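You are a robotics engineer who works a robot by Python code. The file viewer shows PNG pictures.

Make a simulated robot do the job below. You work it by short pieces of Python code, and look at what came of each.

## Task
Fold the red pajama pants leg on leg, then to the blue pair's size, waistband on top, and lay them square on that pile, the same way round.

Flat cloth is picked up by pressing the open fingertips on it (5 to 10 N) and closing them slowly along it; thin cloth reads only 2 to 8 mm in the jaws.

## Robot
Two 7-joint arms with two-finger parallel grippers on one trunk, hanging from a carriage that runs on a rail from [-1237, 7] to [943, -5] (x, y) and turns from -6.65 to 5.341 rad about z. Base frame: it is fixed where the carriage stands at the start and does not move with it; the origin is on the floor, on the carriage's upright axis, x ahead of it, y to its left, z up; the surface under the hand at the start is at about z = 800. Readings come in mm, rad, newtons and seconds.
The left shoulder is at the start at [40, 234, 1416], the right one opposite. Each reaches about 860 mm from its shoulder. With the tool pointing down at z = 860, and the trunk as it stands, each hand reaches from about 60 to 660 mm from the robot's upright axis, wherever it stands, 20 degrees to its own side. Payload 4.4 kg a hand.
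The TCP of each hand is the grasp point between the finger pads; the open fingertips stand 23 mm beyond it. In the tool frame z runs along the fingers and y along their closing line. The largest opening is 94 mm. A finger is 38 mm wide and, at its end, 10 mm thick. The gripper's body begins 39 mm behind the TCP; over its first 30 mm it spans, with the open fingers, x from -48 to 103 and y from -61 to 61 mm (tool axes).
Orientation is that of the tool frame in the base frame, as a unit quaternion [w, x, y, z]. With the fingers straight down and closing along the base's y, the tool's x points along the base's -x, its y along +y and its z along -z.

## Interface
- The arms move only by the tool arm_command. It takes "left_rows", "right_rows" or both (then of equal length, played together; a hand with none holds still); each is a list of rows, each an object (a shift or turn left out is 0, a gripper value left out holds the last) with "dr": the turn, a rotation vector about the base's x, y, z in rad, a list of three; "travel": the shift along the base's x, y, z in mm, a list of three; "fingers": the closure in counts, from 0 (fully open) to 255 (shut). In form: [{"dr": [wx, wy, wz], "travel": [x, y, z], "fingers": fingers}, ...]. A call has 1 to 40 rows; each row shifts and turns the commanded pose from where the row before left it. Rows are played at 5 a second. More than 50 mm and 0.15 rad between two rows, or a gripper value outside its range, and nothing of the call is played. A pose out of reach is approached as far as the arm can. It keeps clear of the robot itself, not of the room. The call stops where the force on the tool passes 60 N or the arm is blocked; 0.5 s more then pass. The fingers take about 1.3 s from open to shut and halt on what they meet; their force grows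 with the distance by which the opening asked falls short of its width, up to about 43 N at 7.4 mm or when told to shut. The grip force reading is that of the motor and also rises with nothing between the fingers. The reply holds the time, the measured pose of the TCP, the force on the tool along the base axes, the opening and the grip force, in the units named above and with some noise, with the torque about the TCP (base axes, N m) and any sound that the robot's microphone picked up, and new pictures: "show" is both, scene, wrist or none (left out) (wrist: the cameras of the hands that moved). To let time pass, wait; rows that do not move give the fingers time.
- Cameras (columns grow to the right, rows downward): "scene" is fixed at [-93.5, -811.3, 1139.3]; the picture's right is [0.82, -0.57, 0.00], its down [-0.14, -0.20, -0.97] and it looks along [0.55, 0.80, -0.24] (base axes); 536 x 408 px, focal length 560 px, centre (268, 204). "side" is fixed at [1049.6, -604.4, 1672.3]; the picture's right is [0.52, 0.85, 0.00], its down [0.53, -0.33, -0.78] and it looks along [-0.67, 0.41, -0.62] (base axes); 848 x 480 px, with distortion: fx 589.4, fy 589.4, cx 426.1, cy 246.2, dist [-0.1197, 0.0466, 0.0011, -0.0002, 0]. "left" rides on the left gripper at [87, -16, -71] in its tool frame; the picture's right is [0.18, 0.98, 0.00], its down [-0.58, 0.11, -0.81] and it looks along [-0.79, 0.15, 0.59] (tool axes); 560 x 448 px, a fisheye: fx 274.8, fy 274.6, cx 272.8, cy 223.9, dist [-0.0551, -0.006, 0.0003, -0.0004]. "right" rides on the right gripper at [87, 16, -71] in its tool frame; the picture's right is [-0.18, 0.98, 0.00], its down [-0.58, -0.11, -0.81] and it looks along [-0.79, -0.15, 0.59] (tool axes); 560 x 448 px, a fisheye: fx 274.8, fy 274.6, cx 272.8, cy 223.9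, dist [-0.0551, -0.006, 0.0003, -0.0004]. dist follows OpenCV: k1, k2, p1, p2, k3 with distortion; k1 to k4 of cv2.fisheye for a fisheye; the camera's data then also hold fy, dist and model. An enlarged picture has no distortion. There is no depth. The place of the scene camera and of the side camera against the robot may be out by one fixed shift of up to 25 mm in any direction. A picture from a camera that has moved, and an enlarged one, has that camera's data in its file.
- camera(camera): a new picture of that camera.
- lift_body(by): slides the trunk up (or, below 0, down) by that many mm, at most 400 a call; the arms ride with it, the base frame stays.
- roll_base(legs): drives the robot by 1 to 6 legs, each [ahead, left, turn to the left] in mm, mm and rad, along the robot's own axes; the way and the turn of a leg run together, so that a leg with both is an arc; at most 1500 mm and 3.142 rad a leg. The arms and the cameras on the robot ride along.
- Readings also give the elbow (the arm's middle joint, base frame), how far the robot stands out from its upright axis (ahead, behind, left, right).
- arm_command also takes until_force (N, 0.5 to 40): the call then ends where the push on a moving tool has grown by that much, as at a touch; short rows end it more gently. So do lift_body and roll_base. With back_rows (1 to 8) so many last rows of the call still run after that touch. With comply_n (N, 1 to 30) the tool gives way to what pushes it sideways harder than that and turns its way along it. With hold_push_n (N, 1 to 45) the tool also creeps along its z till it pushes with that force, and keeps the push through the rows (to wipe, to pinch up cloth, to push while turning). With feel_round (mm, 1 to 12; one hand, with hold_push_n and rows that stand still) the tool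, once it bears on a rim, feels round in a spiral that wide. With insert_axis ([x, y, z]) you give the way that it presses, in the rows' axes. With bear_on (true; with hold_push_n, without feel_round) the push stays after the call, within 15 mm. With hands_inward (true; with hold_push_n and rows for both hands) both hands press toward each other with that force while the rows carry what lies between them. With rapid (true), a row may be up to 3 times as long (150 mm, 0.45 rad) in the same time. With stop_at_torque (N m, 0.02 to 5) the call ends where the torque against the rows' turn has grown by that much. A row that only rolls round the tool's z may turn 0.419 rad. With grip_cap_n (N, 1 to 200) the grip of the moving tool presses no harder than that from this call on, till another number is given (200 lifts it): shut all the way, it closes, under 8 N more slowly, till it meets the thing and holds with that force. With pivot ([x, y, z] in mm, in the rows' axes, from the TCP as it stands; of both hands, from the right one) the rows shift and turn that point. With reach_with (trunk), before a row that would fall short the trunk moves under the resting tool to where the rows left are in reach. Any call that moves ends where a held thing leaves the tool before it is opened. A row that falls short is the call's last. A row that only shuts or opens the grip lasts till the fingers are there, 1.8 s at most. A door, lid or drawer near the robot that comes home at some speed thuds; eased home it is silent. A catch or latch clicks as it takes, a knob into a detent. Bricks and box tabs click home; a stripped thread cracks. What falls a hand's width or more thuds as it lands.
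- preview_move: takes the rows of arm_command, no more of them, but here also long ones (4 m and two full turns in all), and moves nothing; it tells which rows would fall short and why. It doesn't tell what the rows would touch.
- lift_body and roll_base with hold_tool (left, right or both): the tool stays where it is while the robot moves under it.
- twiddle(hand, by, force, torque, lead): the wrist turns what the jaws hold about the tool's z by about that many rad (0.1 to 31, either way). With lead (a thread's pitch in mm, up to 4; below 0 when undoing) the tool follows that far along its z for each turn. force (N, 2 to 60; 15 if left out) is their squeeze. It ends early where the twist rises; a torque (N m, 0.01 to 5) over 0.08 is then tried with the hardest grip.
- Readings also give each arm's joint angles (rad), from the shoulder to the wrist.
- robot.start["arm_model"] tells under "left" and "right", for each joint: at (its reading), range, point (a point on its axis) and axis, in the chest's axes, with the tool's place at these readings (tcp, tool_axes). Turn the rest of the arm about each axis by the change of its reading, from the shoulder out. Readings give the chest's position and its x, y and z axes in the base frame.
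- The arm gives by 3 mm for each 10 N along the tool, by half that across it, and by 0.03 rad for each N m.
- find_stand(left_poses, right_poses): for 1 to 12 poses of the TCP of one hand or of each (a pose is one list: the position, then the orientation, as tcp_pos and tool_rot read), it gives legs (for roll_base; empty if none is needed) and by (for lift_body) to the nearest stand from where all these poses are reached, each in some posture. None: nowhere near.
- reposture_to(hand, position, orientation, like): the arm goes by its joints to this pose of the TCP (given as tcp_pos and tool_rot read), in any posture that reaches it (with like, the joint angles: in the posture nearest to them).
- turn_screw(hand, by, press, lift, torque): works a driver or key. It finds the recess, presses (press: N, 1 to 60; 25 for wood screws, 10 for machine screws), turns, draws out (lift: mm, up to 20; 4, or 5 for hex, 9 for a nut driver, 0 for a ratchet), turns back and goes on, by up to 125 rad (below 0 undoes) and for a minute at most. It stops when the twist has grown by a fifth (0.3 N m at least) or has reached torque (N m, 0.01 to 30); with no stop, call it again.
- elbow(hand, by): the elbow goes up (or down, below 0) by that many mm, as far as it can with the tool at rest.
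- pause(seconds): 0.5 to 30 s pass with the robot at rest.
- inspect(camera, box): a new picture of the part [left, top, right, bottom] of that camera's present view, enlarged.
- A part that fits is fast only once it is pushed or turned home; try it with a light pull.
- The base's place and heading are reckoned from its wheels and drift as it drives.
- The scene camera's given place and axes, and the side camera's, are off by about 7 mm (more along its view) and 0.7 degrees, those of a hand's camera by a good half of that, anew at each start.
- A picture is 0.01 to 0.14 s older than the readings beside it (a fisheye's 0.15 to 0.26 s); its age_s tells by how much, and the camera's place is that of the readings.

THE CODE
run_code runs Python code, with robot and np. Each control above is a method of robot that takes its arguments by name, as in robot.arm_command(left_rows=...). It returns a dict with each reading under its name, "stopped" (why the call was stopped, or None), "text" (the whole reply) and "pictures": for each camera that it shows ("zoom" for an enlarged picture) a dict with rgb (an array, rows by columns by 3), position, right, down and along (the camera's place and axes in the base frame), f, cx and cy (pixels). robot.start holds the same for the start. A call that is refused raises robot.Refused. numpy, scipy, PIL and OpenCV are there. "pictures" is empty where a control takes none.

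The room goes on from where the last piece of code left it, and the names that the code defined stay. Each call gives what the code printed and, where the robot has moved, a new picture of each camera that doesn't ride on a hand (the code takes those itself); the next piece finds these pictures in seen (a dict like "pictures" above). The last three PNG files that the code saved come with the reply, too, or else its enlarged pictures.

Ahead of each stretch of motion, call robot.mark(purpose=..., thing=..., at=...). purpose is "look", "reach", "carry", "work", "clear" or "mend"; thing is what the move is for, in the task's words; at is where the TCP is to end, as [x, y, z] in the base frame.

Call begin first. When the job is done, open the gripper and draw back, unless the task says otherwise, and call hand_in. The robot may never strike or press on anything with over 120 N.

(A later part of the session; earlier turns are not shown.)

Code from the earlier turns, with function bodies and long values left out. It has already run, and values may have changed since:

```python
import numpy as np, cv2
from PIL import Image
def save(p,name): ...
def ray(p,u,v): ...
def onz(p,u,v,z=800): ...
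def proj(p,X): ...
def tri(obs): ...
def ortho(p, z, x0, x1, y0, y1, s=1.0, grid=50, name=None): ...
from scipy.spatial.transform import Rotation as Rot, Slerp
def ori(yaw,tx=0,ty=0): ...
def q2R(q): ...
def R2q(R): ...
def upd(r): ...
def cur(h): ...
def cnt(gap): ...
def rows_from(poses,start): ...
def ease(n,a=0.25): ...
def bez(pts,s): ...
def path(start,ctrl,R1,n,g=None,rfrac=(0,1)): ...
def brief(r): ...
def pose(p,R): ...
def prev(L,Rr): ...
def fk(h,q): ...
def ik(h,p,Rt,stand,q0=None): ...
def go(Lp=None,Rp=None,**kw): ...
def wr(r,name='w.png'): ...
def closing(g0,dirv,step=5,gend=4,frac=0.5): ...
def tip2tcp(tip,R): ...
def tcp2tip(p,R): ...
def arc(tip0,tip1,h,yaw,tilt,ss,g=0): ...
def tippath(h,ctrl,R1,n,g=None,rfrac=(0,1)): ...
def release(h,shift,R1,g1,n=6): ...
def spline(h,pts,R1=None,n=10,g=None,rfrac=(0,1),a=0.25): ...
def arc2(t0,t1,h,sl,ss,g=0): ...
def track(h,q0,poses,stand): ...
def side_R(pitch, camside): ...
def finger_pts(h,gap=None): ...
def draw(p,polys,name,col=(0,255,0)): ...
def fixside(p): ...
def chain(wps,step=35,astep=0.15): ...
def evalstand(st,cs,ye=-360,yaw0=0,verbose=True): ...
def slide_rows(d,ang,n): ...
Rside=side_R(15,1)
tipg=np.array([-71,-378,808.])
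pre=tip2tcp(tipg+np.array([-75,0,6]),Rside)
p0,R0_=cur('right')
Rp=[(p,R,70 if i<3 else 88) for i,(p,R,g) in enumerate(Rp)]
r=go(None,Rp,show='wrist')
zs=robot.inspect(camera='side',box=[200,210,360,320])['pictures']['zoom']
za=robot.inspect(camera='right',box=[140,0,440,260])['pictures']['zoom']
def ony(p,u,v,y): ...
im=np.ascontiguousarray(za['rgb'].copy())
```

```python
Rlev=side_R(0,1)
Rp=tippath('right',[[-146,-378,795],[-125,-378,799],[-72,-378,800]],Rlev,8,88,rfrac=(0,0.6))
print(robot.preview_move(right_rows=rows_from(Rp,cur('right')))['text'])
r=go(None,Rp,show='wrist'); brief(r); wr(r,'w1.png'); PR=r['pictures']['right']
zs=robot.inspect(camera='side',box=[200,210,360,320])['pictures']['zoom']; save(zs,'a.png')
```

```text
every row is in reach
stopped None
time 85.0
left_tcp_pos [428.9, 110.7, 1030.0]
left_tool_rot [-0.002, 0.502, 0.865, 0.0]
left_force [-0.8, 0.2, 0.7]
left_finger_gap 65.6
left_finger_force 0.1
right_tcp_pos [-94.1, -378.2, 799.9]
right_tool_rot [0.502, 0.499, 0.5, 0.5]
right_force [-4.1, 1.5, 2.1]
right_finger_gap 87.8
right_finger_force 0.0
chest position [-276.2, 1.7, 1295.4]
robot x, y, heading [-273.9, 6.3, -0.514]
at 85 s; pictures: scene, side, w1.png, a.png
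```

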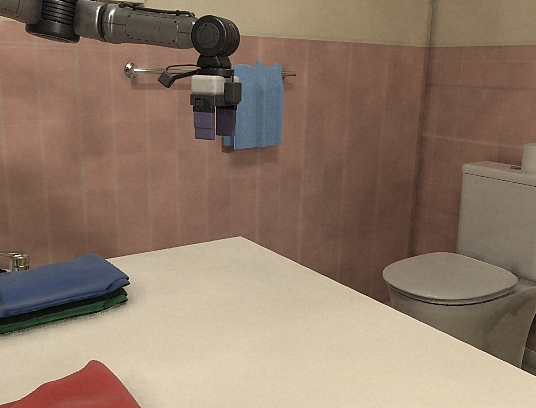

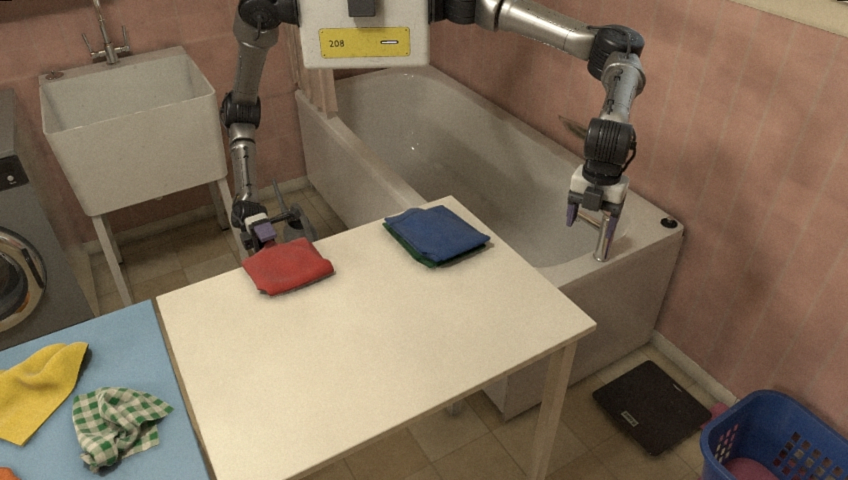

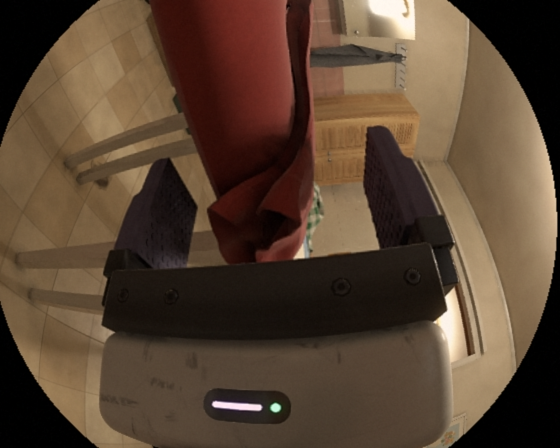

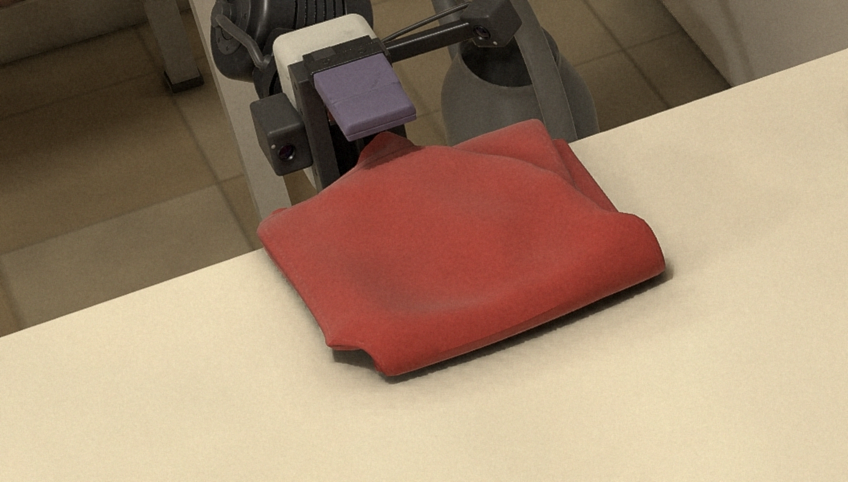

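```python
rows=[]
gs=[78,68,58,49,40,32,24,16]; dx=[0,0,-1,-1.5,-1.5,-1.5,-1,-0.5]; dz=[0.5,0.5,0.5,1,1,1,1,1]
for g,a_,b_ in zip(gs,dx,dz): rows.append({'travel':[a_,0,b_],'fingers':cnt(g)})
rows+=[{'travel':[0,0,0],'fingers':255}]*3
r=upd(robot.arm_command(right_rows=rows,show='wrist')); brief(r); wr(r,'w1.png')
zs=robot.inspect(camera='side',box=[200,210,360,320])['pictures']['zoom']; save(zs,'a.png')
zb=robot.inspect(camera='side',box=[365,180,515,285])['pictures']['zoom']
def fixside(p):
    q=dict(p); q['position']=np.array(p['position'])+np.array([-27,-17.5,0]); return q
o1=ortho(fixside(zs),820,-140,120,-490,-250,2.5,grid=20); o2=ortho(fixside(zb),832,-60,200,-140,100,2.5,grid=20)
Image.fromarray(np.hstack([o1,o2])).save('o.png')
```

```text
stopped None
time 88.6
left_tcp_pos [428.6, 110.9, 1029.9]
left_tool_rot [-0.002, 0.502, 0.865, -0.001]
left_force [-1.0, 0.3, 0.3]
left_finger_gap 65.6
left_finger_force 0.1
right_tcp_pos [-101.4, -378.1, 807.2]
right_tool_rot [0.502, 0.499, 0.5, 0.499]
right_force [-2.5, 0.9, 2.4]
right_finger_gap 10.8
right_finger_force 39.7
chest position [-276.4, 1.8, 1295.4]
robot x, y, heading [-273.9, 6.3, -0.514]
at 89 s; pictures: scene, side, w1.png, a.png, o.png
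```

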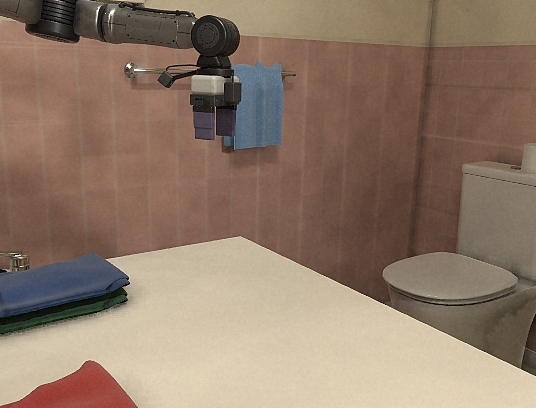

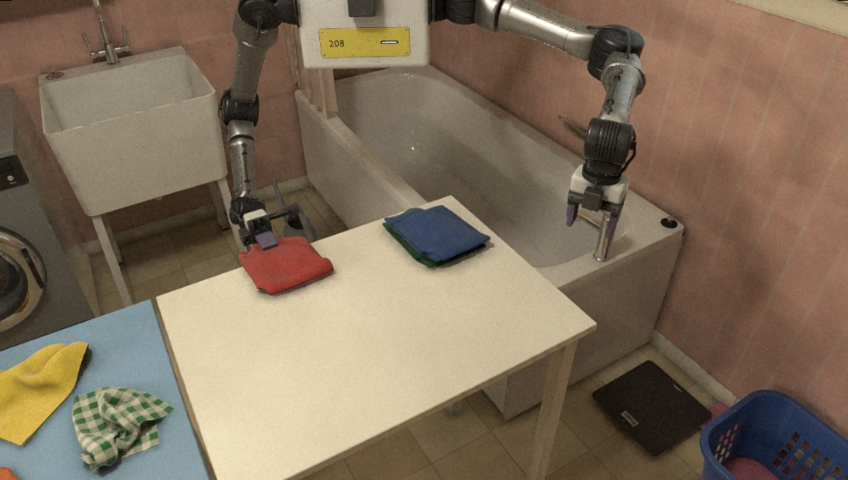

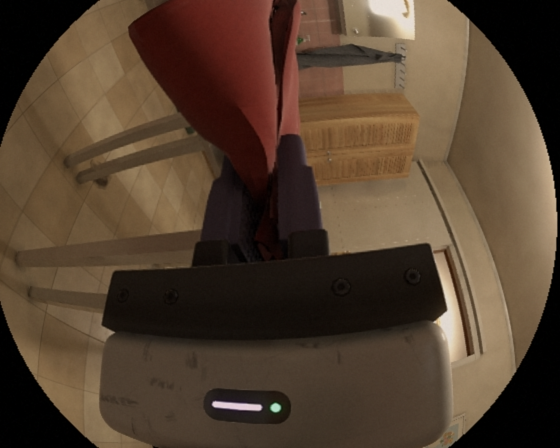

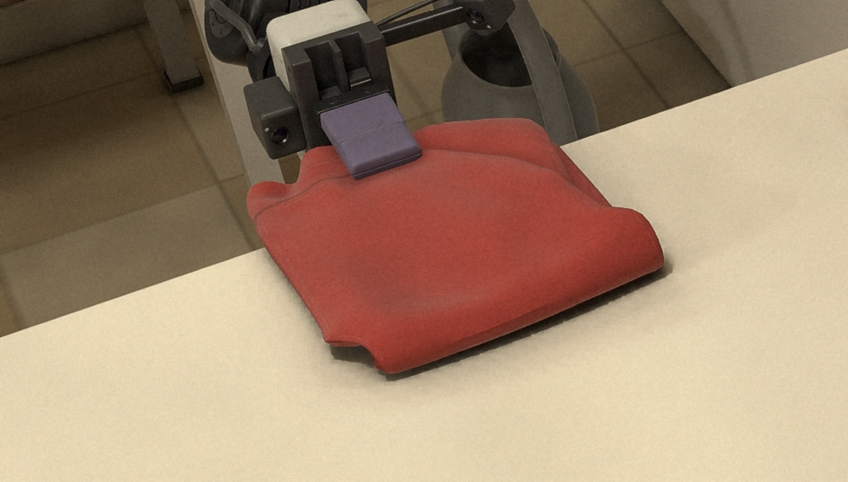

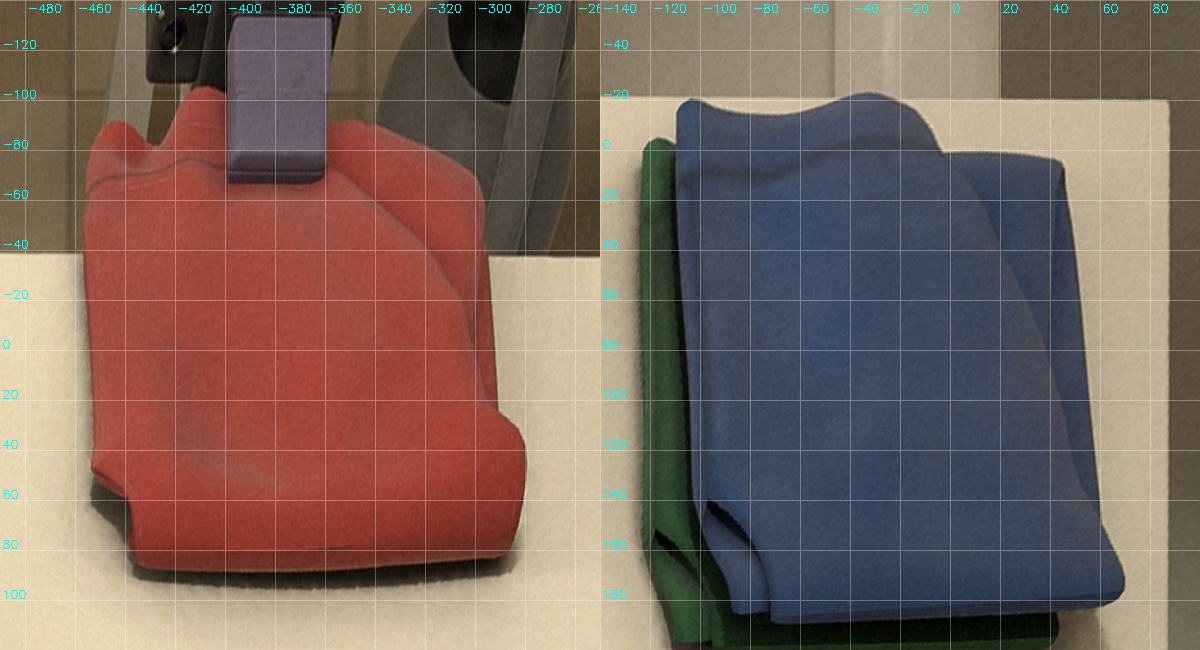

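```python
def sideRy(pitch,yaw=1.0): return Rot.from_rotvec([0,0,np.radians(yaw)])*side_R(pitch,1)
Rp=tippath('right',[[-72,-378,900],[-5,-378,1040],[150,-330,1020],[170,-140,1012],[170,-29,1008]],sideRy(50),26,0,rfrac=(0.02,0.55))
for p,R,g in Rp[:12]:
    M=R.as_matrix(); print(np.round(tcp2tip(p,R)),np.round(p+M@np.array([0,-16,23])),np.round(p+M@np.array([0,-61,-39])))
print([np.round(tcp2tip(p,R)).tolist() for p,R,g in Rp[12:]])
Rd=[(tip2tcp([100,-30,935],sideRy(40)),sideRy(40),0),(tip2tcp([28,-31,857],sideRy(25)),sideRy(25),0),(tip2tcp([-45,-31,900],sideRy(25)),sideRy(25),0)]
pv=robot.preview_move(right_rows=rows_from(Rp+Rd,cur('right')))['text']; print(pv)
```

```text
[ -78. -378.  814.] [ -78. -378.  798.] [-140. -378.  753.]
[ -77. -378.  824.] [ -77. -378.  808.] [-140. -378.  764.]
[ -74. -378.  836.] [ -75. -378.  820.] [-140. -378.  779.]
[ -70. -378.  852.] [ -72. -378.  836.] [-139. -378.  798.]
[ -64. -377.  870.] [ -67. -377.  854.] [-136. -377.  821.]
[ -55. -376.  891.] [ -59. -376.  875.] [-130. -376.  846.]
[ -43. -373.  913.] [ -48. -373.  897.] [-121. -373.  874.]
[ -28. -369.  933.] [ -34. -369.  918.] [-109. -369.  901.]
[ -12. -362.  951.] [ -19. -363.  937.] [ -95. -363.  925.]
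[   6. -354.  967.] [  -2. -354.  953.] [ -79. -355.  948.]
[  25. -344.  980.] [  16. -344.  967.] [ -61. -345.  968.]
[  44. -331.  991.] [  34. -331.  979.] [ -42. -332.  985.]
[[63.0, -315.0, 999.0], [82.0, -296.0, 1006.0], [100.0, -275.0, 1010.0], [116.0, -251.0, 1012.0], [130.0, -225.0, 1014.0], [142.0, -197.0, 1014.0], [152.0, -167.0, 1013.0], [160.0, -136.0, 1012.0], [165.0, -108.0, 1011.0], [168.0, -84.0, 1010.0], [169.0, -65.0, 1009.0], [170.0, -49.0, 1009.0], [170.0, -37.0, 1008.0], [170.0, -29.0, 1008.0]]
every row is in reach
at 89 s; pictures: scene, side
```

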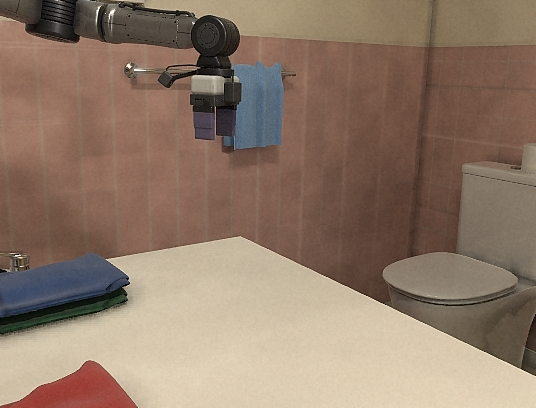

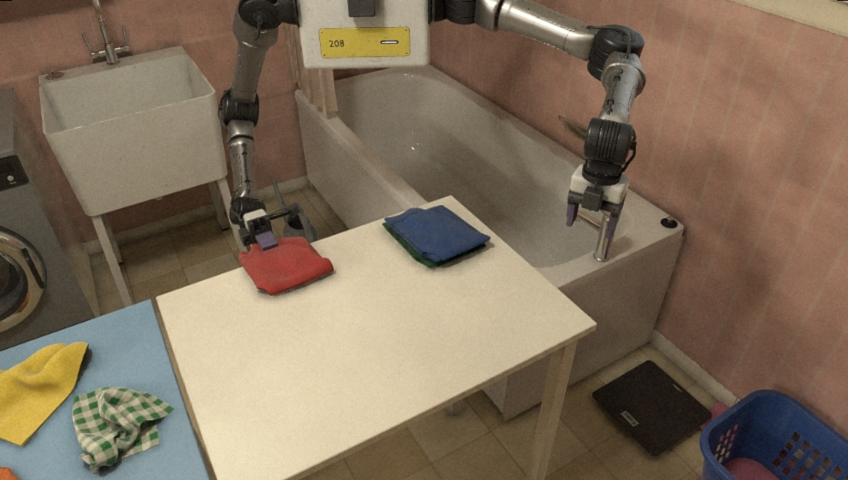

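```python
robot.mark(purpose='carry',thing='folded red pajama pants, onto the blue pair',at=[float(a) for a in tip2tcp([28,-31,857],sideRy(25))])
Rp=tippath('right',[[-72,-378,900],[-5,-378,1050],[150,-330,1035],[170,-140,1025],[170,-29,1018]],sideRy(50),26,0,rfrac=(0.02,0.55))
pv=robot.preview_move(right_rows=rows_from(Rp,cur('right')))['text']; print(pv)
if 'every row' in pv:
    r=go(None,Rp,show='wrist'); brief(r); wr(r,'w1.png'); PR=r['pictures']['right']; print(r['right_joint angles'],r['right_elbow'])
    zs=robot.inspect(camera='side',box=[345,130,545,290])['pictures']['zoom']; save(zs,'a.png')
    zc=robot.inspect(camera='scene',box=[0,120,240,345])['pictures']['zoom']; save(zc,'b.png')
```

```text
every row is in reach
stopped None
time 94.3
left_tcp_pos [428.6, 110.7, 1029.8]
left_tool_rot [-0.002, 0.502, 0.865, -0.001]
left_force [-1.0, 0.6, 0.0]
left_finger_gap 65.6
left_finger_force 0.0
right_tcp_pos [154.9, -29.6, 1034.9]
right_tool_rot [0.24, 0.659, 0.669, 0.246]
right_force [-2.0, -0.4, 2.5]
right_finger_gap 10.5
right_finger_force 38.2
chest position [-276.4, 1.7, 1296.0]
robot x, y, heading [-273.9, 6.3, -0.514]
[0.668, -0.12, -1.223, 1.861, 0.11, -1.669, 2.403] [-115.0, -274.0, 1013.0]
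at 95 s; pictures: scene, side, w1.png, a.png, b.png
```

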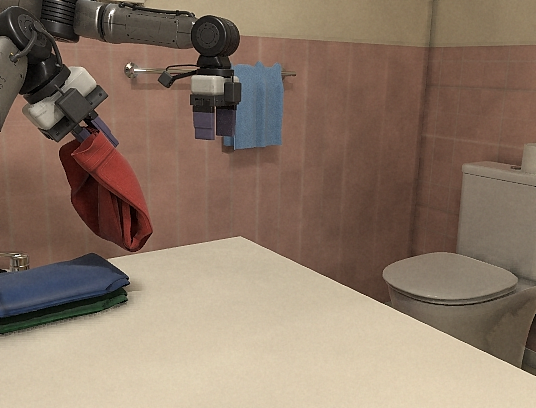

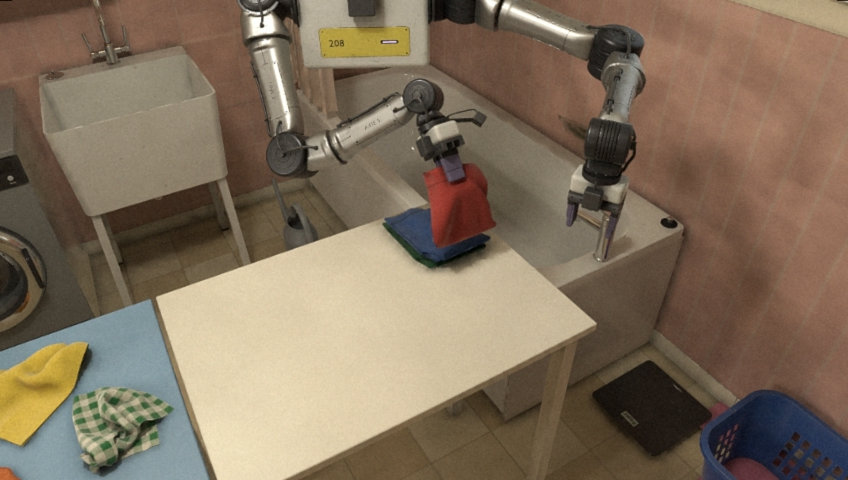

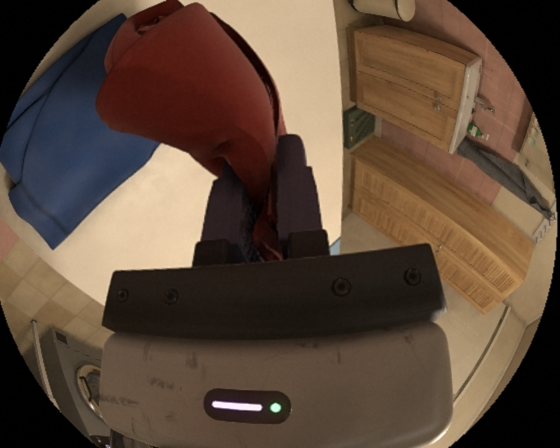

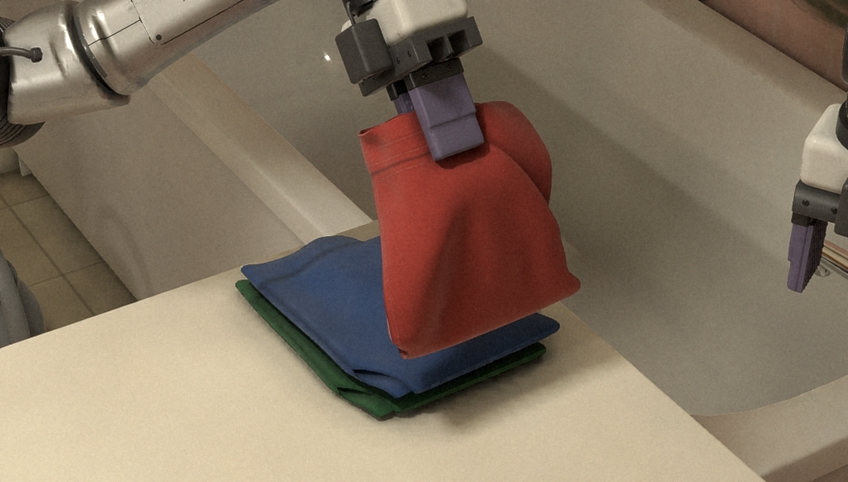

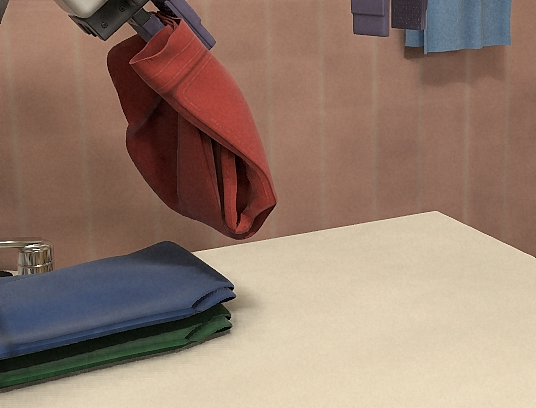

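```python
draw(fixside(zs),finger_pts('right'),'a.png'); draw(zc,finger_pts('right')+finger_pts('left'),'b.png')
print(proj(zc,finger_pts('right')[1])); print(proj(zc,[[487,114,800]]))
for dx,dy in [(0,0),(-12,-6)]:
    q=dict(zc); q['cx']+=dx; q['cy']+=dy
    for nm,a_,b_ in [('red low corner',(403,357),(245,238)),('blue notch top',(414,392),(234,286)),('blue notch low',(401,397),(235,297)),('blue slit',(353,371),(191,306)),('green low',(381,418),(231,327)),('blue far',(558,324),(168,241))]:
        X,e=tri([(fixside(zs),*a_),(q,*b_)]); print(nm,np.round(X),np.round(e,1))
```

```text
[[209.39548715  58.3099172 ]
 [192.00382039  52.34522849]
 [200.71984672  43.57376898]
 [218.3823634   49.18421138]]
[[442.69986768 211.58697005]]
red low corner [186. -80. 876.] [6. 6.]
blue notch top [180. -66. 833.] [6.2 6.2]
blue notch low [176. -75. 828.] [5.2 5.2]
blue slit [136. -93. 834.] [6.8 6.8]
green low [168. -87. 808.] [6.3 6.3]
blue far [170.  73. 834.] [5.6 5.6]
red low corner [191. -84. 875.] [1.3 1.3]
blue notch top [185. -70. 832.] [1.2 1.2]
blue notch low [181. -79. 827.] [0.3 0.3]
blue slit [141. -96. 833.] [2.1 2.1]
green low [172. -91. 807.] [1.4 1.4]
blue far [176.  68. 833.] [0.1 0.1]
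at 95 s; pictures: a.png, b.png
```

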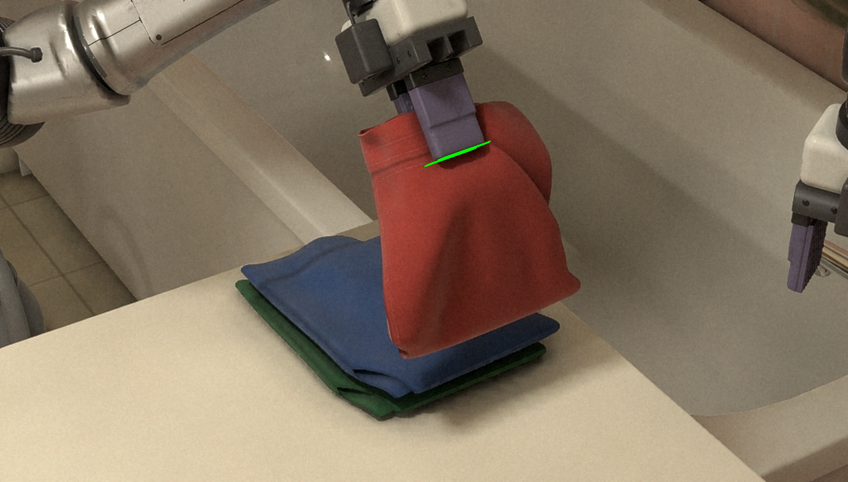

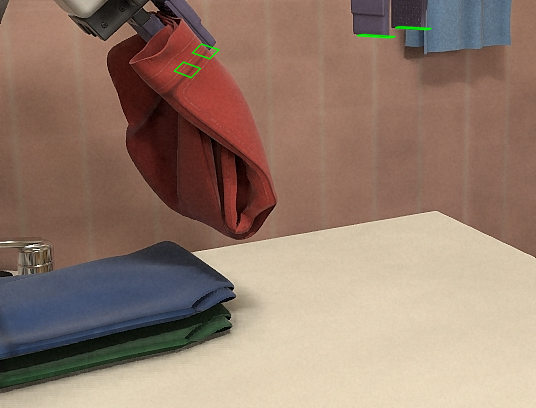

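```python
print(np.round(onz(fixside(zs),580,286,874)),np.round(onz(fixside(zs),558,324,833)))
Rp=tippath('right',[[168,-30,985],[140,-30,968],[110,-30,950],[72,-30.5,905]],sideRy(36),14,0)
r=go(None,Rp,show='wrist'); brief(r); wr(r,'w1.png'); PR=r['pictures']['right']; print(r['right_joint angles'],r['right_elbow'])
zs=robot.inspect(camera='side',box=[355,160,525,285])['pictures']['zoom']; save(zs,'a.png')
zc=robot.inspect(camera='scene',box=[0,180,200,345])['pictures']['zoom']; save(zc,'b.png')
```

```text
[188.  76. 874.] [176.  68. 833.]
stopped None
time 99.7
left_tcp_pos [428.5, 110.6, 1029.8]
left_tool_rot [-0.002, 0.502, 0.865, -0.001]
left_force [-0.7, -0.4, -0.2]
left_finger_gap 65.6
left_finger_force 0.0
right_tcp_pos [53.2, -31.0, 918.6]
right_tool_rot [0.316, 0.623, 0.638, 0.324]
right_force [-1.0, 1.6, 2.6]
right_finger_gap 10.5
right_finger_force 38.6
chest position [-276.4, 1.5, 1295.5]
robot x, y, heading [-273.9, 6.3, -0.514]
[0.426, 0.136, -1.51, 1.977, -0.37, -1.37, 2.632] [-231.0, -316.0, 954.0]
at 100 s; pictures: scene, side, w1.png, a.png, b.png
```

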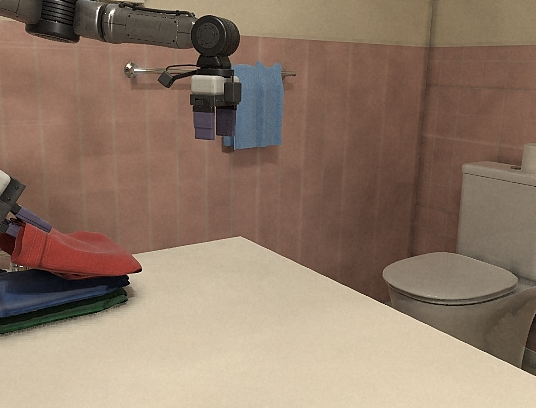

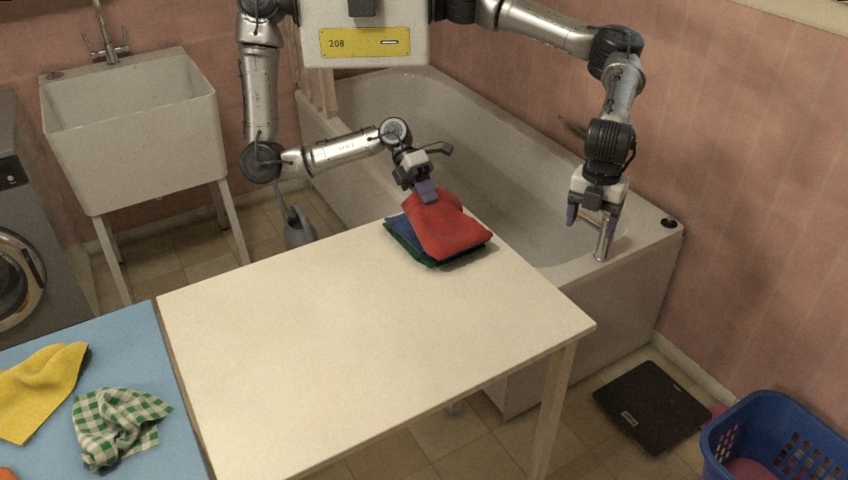

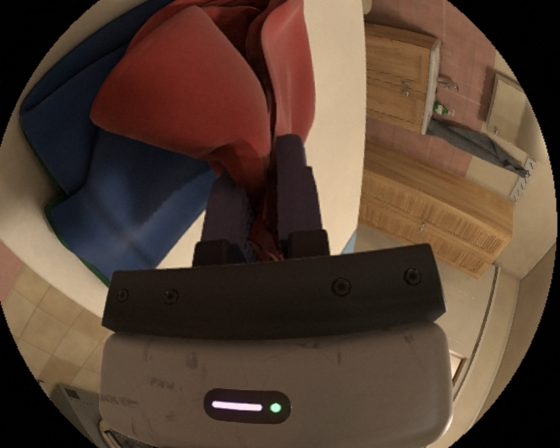

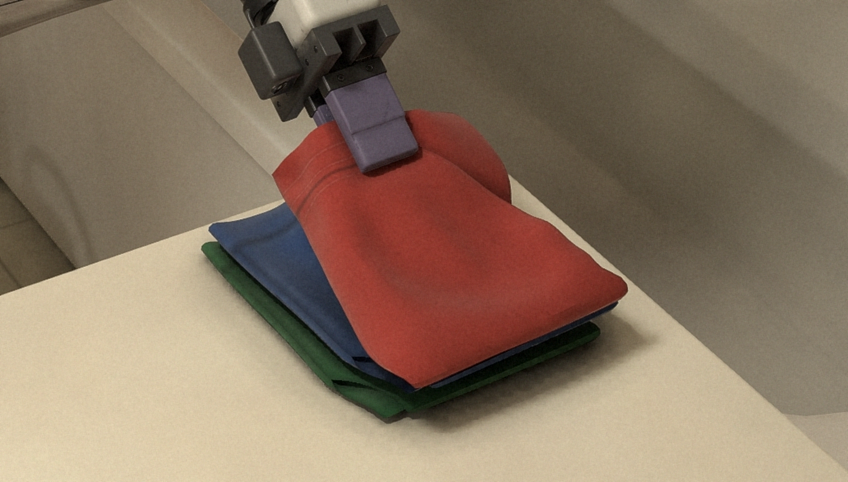

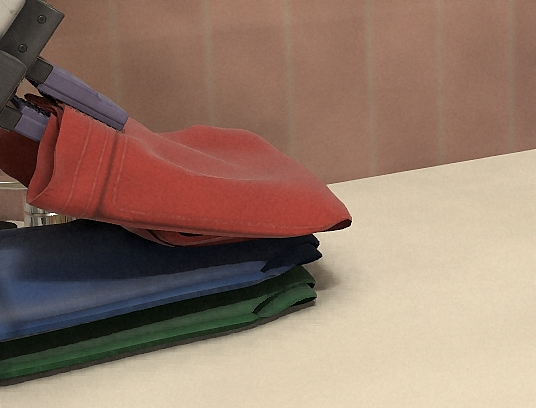

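```python
def fixscene(p):
    q=dict(p); k=p['f']/1250.; q['cx']=p['cx']-10*k; q['cy']=p['cy']-5*k; return q
print(zc['f'])
for nm,a_,b_ in [('red corner',(416,389),(351,222)),('green low',(391,422),(314,306))]:
    X,e=tri([(fixside(zs),*a_),(fixscene(zc),*b_)]); print(nm,np.round(X),np.round(e,1))
Rp=tippath('right',[[48,-31,882],[30,-31,859]],sideRy(24),8,0)
pv=robot.preview_move(right_rows=rows_from(Rp,cur('right')))['text']; print(pv)
r=go(None,Rp,show='wrist'); brief(r); wr(r,'w1.png'); PR=r['pictures']['right']; print(r['right_joint angles'],r['right_elbow'])
zs=robot.inspect(camera='side',box=[355,160,525,285])['pictures']['zoom']; save(zs,'a.png')
zc=robot.inspect(camera='scene',box=[0,200,180,345])['pictures']['zoom']; save(zc,'b.png')
```

```text
1385.9
red corner [196. -87. 847.] [2.9 2.9]
green low [170. -88. 802.] [1.9 1.9]
every row is in reach
stopped None
time 101.9
left_tcp_pos [428.4, 110.9, 1029.6]
left_tool_rot [-0.002, 0.502, 0.865, -0.001]
left_force [-0.2, -1.1, 0.8]
left_finger_gap 65.6
left_finger_force 0.0
right_tcp_pos [8.9, -30.9, 868.1]
right_tool_rot [0.382, 0.59, 0.597, 0.386]
right_force [-1.2, 1.1, 2.7]
right_finger_gap 10.5
right_finger_force 38.1
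chest position [-276.5, 1.8, 1295.2]
robot x, y, heading [-273.9, 6.3, -0.514]
[0.122, 0.22, -1.421, 1.892, -0.834, -1.042, 2.712] [-339.0, -291.0, 926.0]
at 102 s; pictures: scene, side, w1.png, a.png, b.png
```

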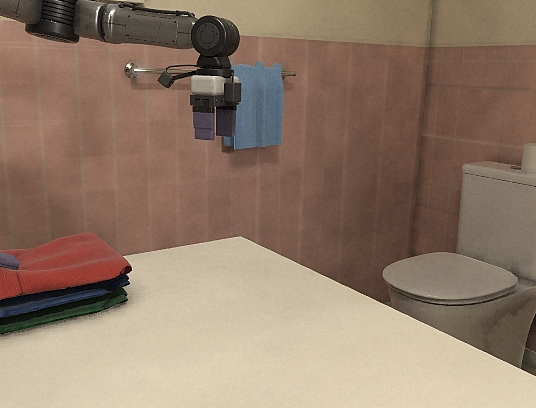

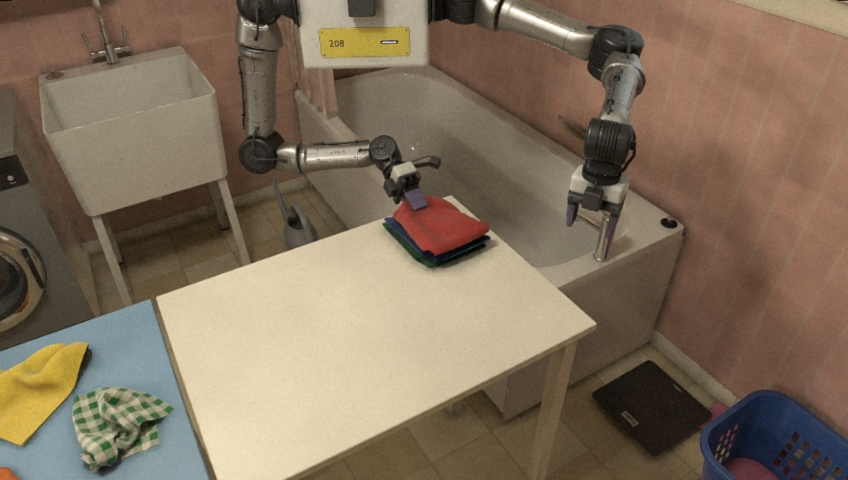

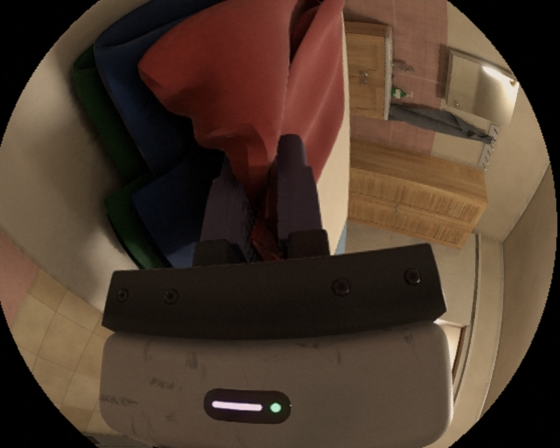

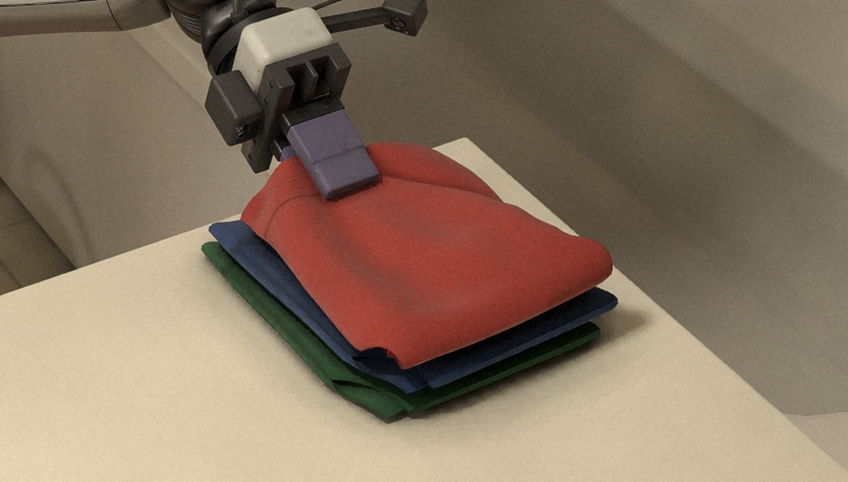

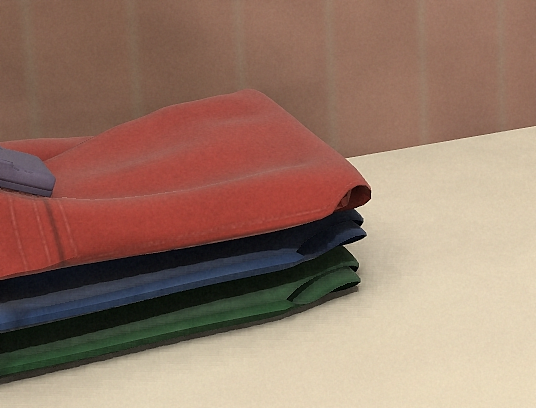

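```python
for nm,a_,b_ in [('red corner',(402,366),(369,200)),('red crotch',(356,350),(335,210)),('red far',(606,255),(250,90)),('blue notch',(431,386),(362,219)),('blue low',(412,392),(365,233)),('green low',(391,422),(358,280))]:
    X,e=tri([(fixside(zs),*a_),(fixscene(zc),*b_)]); print(nm,np.round(X),np.round(e,1))
za=robot.inspect(camera='right',box=[60,0,360,270])['pictures']['zoom']; save(za,'z.png')
o1=ortho(fixside(zs),855,-60,220,-140,100,2.5,grid=20); o2=ortho(fixside(zb),834,-60,220,-140,100,2.5,grid=20)
Image.fromarray(np.hstack([o1,o2])).save('o.png')
for nm,u,v in [('red knee corner',140,66),('blue knee corner',97,45),('blue wb corner',135,190)]:
    print(nm,[np.round(onz(PR,u,v,z)).tolist() for z in (830,840,850)])
```

```text
red corner [179. -87. 850.] [1.4 1.4]
red crotch [ 156. -103.  854.] [2.5 2.5]
red far [170.  63. 870.] [4.5 4.5]
blue notch [183. -68. 832.] [3. 3.]
blue low [179. -79. 829.] [2.4 2.4]
green low [172. -88. 807.] [4.2 4.2]
red knee corner [[7.0, 38.0, 830.0], [0.0, 40.0, 840.0], [-7.0, 42.0, 850.0]]
blue knee corner [[-5.0, 55.0, 830.0], [-11.0, 55.0, 840.0], [-16.0, 55.0, 850.0]]
blue wb corner [[-19.0, 1.0, 830.0], [-23.0, 8.0, 840.0], [-27.0, 14.0, 850.0]]
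at 102 s; pictures: z.png, o.png
```

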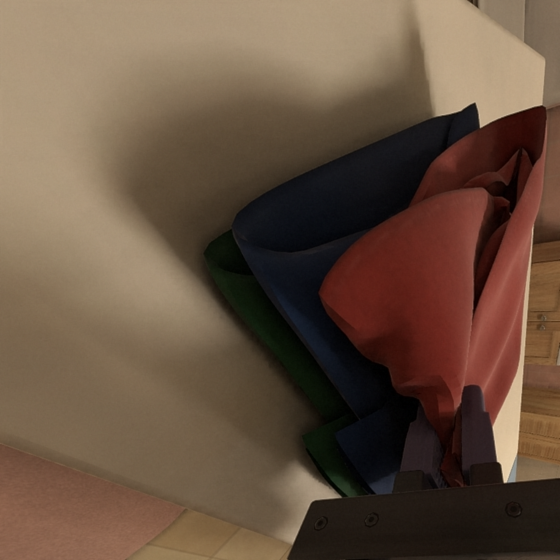

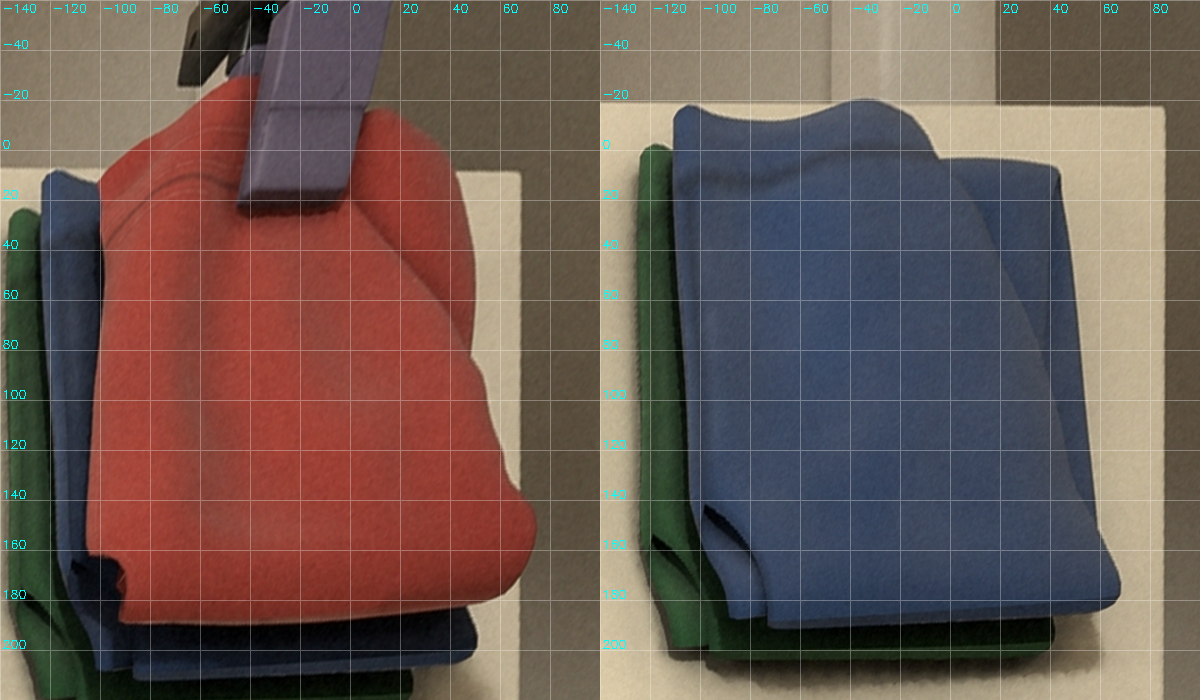

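```python
robot.mark(purpose='clear',thing='folded red pajama pants',at=[-75,-31,895])
p0,Rn=cur('right'); M=Rn.as_matrix(); Rp=[]
for g in (20,32,44): Rp.append((p0+M[:,1]*(g-11)/2,Rn,g))
st=(Rp[-1][0],Rn)
Rp+=path(st,[st[0]+np.array([-40,0,0]),st[0]+np.array([-70,0,6])],Rn,9,44)
pv=robot.preview_move(right_rows=rows_from(Rp,cur('right')))['text']; print(pv)
r=go(None,Rp,show='wrist'); brief(r); wr(r,'w1.png'); PR=r['pictures']['right']; print(r['right_joint angles'],r['right_elbow'])
zs=robot.inspect(camera='side',box=[355,160,525,285])['pictures']['zoom']; save(zs,'a.png')
zc=robot.inspect(camera='scene',box=[0,200,180,345])['pictures']['zoom']; save(zc,'b.png')
```

```text
every row is in reach
stopped None
time 104.7
left_tcp_pos [428.5, 110.8, 1029.7]
left_tool_rot [-0.002, 0.502, 0.865, -0.001]
left_force [-0.4, -0.5, -0.3]
left_finger_gap 65.6
left_finger_force 0.1
right_tcp_pos [-53.8, -31.8, 889.1]
right_tool_rot [0.384, 0.588, 0.598, 0.386]
right_force [-2.4, 1.6, 3.2]
right_finger_gap 43.5
right_finger_force 0.2
chest position [-276.5, 1.7, 1295.8]
robot x, y, heading [-273.9, 6.3, -0.514]
[0.031, 0.309, -1.477, 2.049, -0.93, -1.112, 2.69] [-386.0, -302.0, 930.0]
at 105 s; pictures: scene, side, w1.png, a.png, b.png
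```

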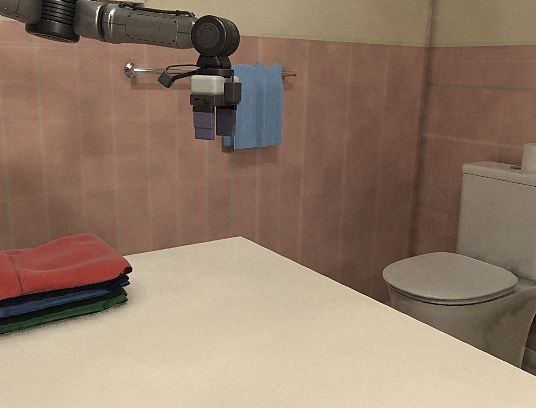

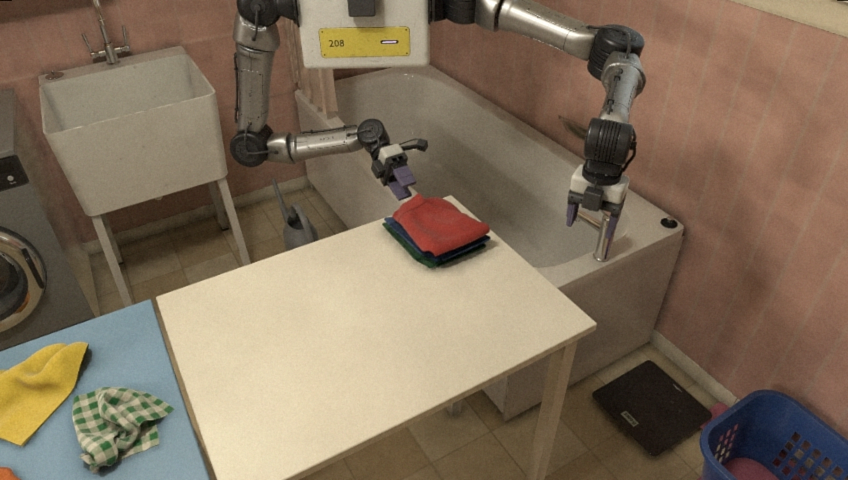

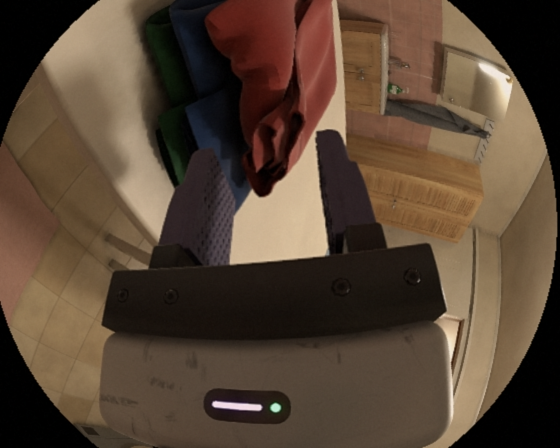

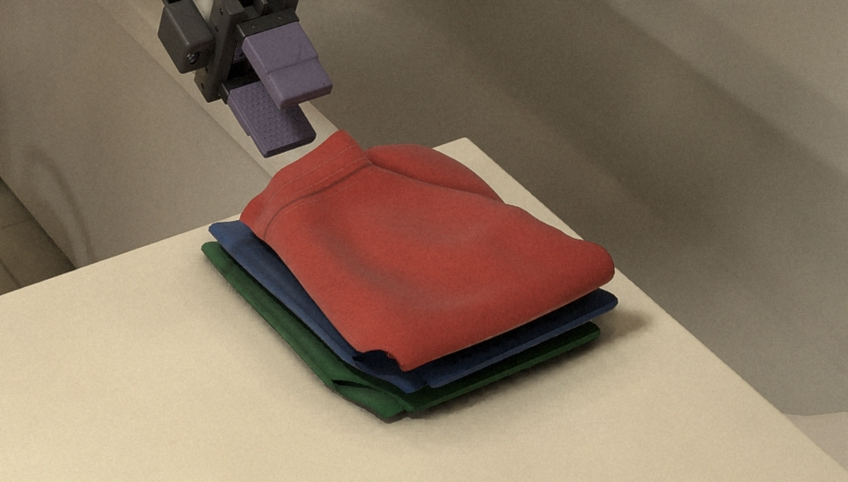

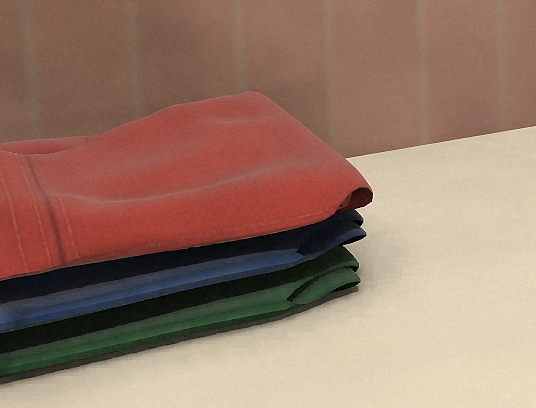

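```python
za=robot.inspect(camera='right',box=[140,0,380,230])['pictures']['zoom']; save(za,'z.png')
z2=robot.inspect(camera='side',box=[380,185,495,272])['pictures']['zoom']; save(z2,'a.png')
lz=robot.camera(camera='left')['pictures']['left']; save(lz,'l.png')
```

```text
at 105 s; pictures: z.png, a.png, l.png
```

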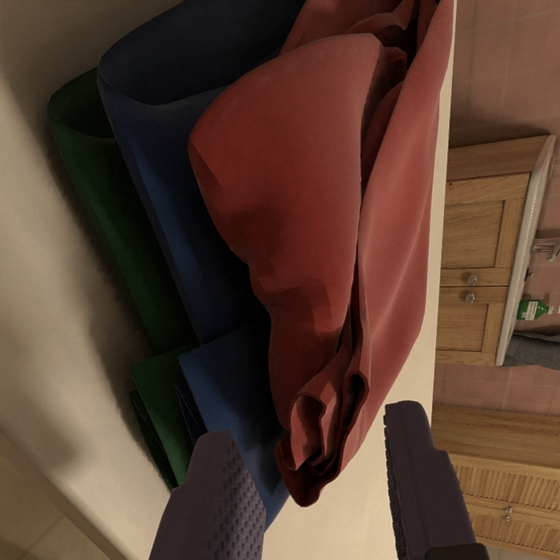

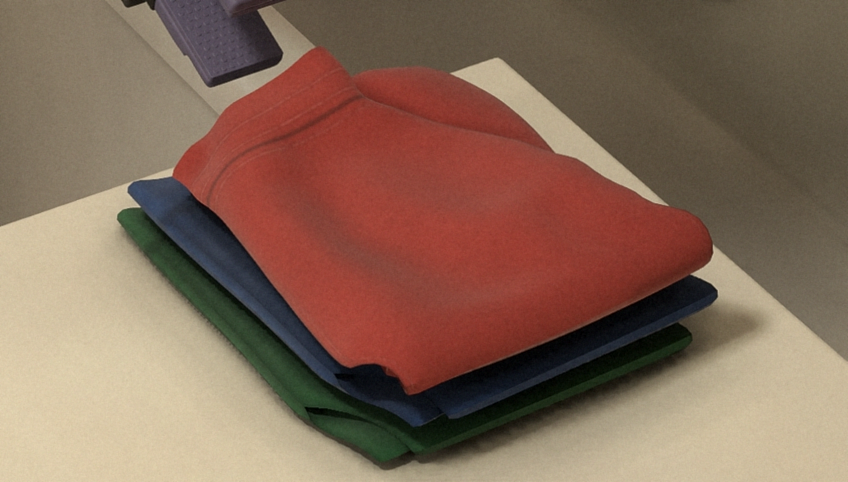

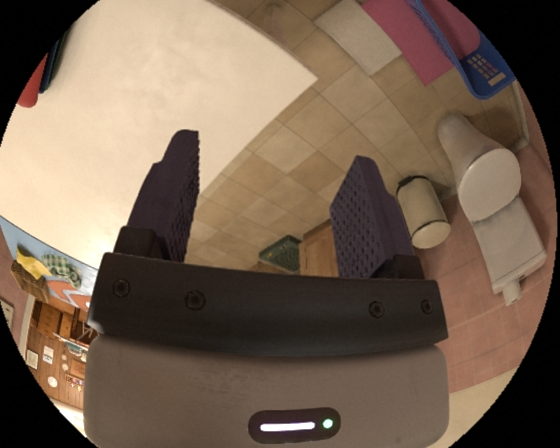

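```python
for nm,a_,b_ in [('wb top corner',(318,48),(360,374)),('wb fold corner',(174,175),(303,504)),('blue wb fold corner',(130,185),(262,540))]:
    X,e=tri([(fixside(z2),*a_),(za,*b_)]); print(nm,np.round(X),np.round(e,1))
for nm,u,v in [('red knee corner',190,140),('red knee kink',248,268),('red knee low mid',270,340),('blue knee corner',99,75),('blue wb corner',180,357),('red arch top',378,40),('red arch top2',358,200)]:
    print(nm,[np.round(onz(za,u,v,z)).tolist() for z in (825,835,845,855,875)])
print([np.round(ony(za,378,40,y)).tolist() for y in (45,35,25)])
print([np.round(ony(za,358,200,y)).tolist() for y in (15,5,-5)])
print([np.round(onz(fixside(z2),420,67,z)).tolist() for z in (855,865,875,885)])
print([np.round(onz(fixside(z2),510,105,z)).tolist() for z in (855,865,875,885)])
```

```text
wb top corner [ -3. -18. 882.] [1. 1.]
wb fold corner [ -2. -93. 843.] [0.3 0.3]
blue wb fold corner [ -24. -103.  827.] [1. 1.]
red knee corner [[21.0, 39.0, 825.0], [8.0, 41.0, 835.0], [-5.0, 42.0, 845.0], [-17.0, 43.0, 855.0], [-43.0, 46.0, 875.0]]
red knee kink [[32.0, 2.0, 825.0], [18.0, 7.0, 835.0], [4.0, 12.0, 845.0], [-9.0, 17.0, 855.0], [-37.0, 26.0, 875.0]]
red knee low mid [[33.0, -27.0, 825.0], [20.0, -19.0, 835.0], [6.0, -12.0, 845.0], [-8.0, -4.0, 855.0], [-36.0, 11.0, 875.0]]
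blue knee corner [[-5.0, 55.0, 825.0], [-15.0, 55.0, 835.0], [-25.0, 55.0, 845.0], [-36.0, 55.0, 855.0], [-56.0, 54.0, 875.0]]
blue wb corner [[-19.0, -5.0, 825.0], [-28.0, 0.0, 835.0], [-37.0, 6.0, 845.0], [-46.0, 11.0, 855.0], [-64.0, 23.0, 875.0]]
red arch top [[191.0, 43.0, 825.0], [163.0, 44.0, 835.0], [134.0, 45.0, 845.0], [105.0, 46.0, 855.0], [47.0, 48.0, 875.0]]
red arch top2 [[149.0, -9.0, 825.0], [124.0, -3.0, 835.0], [99.0, 3.0, 845.0], [75.0, 9.0, 855.0], [25.0, 21.0, 875.0]]
[[129.0, 45.0, 846.0], [413.0, 35.0, 748.0], [696.0, 25.0, 650.0]]
[[49.0, 15.0, 865.0], [91.0, 5.0, 848.0], [133.0, -5.0, 831.0]]
[[-3.0, 34.0, 855.0], [10.0, 26.0, 865.0], [23.0, 18.0, 875.0], [35.0, 10.0, 885.0]]
[[44.0, 52.0, 855.0], [56.0, 43.0, 865.0], [67.0, 35.0, 875.0], [79.0, 27.0, 885.0]]
at 105 s; pictures: none, as the robot has not moved
```

```python
robot.mark(purpose='clear',thing='folded red pajama pants',at=[-75,-35,965])
Rp=path(cur('right'),[[-72,-33,915],[-75,-35,965]],sideRy(32),7,94)
pv=robot.preview_move(right_rows=rows_from(Rp,cur('right')))['text']; print(pv)
if 'every row' in pv:
    r=go(None,Rp,show='wrist'); brief(r); wr(r,'w1.png'); PR=r['pictures']['right']
    zb2=robot.inspect(camera='right',box=[30,0,290,200])['pictures']['zoom']; save(zb2,'z.png')
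    ortho(PR,850,-60,220,-140,100,2.5,grid=20,name='o.png')
```

```text
every row is in reach
stopped None
time 106.6
left_tcp_pos [428.5, 110.6, 1029.8]
left_tool_rot [-0.002, 0.502, 0.865, -0.001]
left_force [-2.3, -1.2, 0.5]
left_finger_gap 65.6
left_finger_force 0.0
right_tcp_pos [-75.3, -34.2, 965.8]
right_tool_rot [0.339, 0.613, 0.624, 0.346]
right_force [-1.9, 1.8, 1.5]
right_finger_gap 93.4
right_finger_force 0.1
chest position [-276.5, 1.6, 1295.7]
robot x, y, heading [-273.9, 6.3, -0.514]
at 107 s; pictures: scene, side, w1.png, z.png, o.png
```

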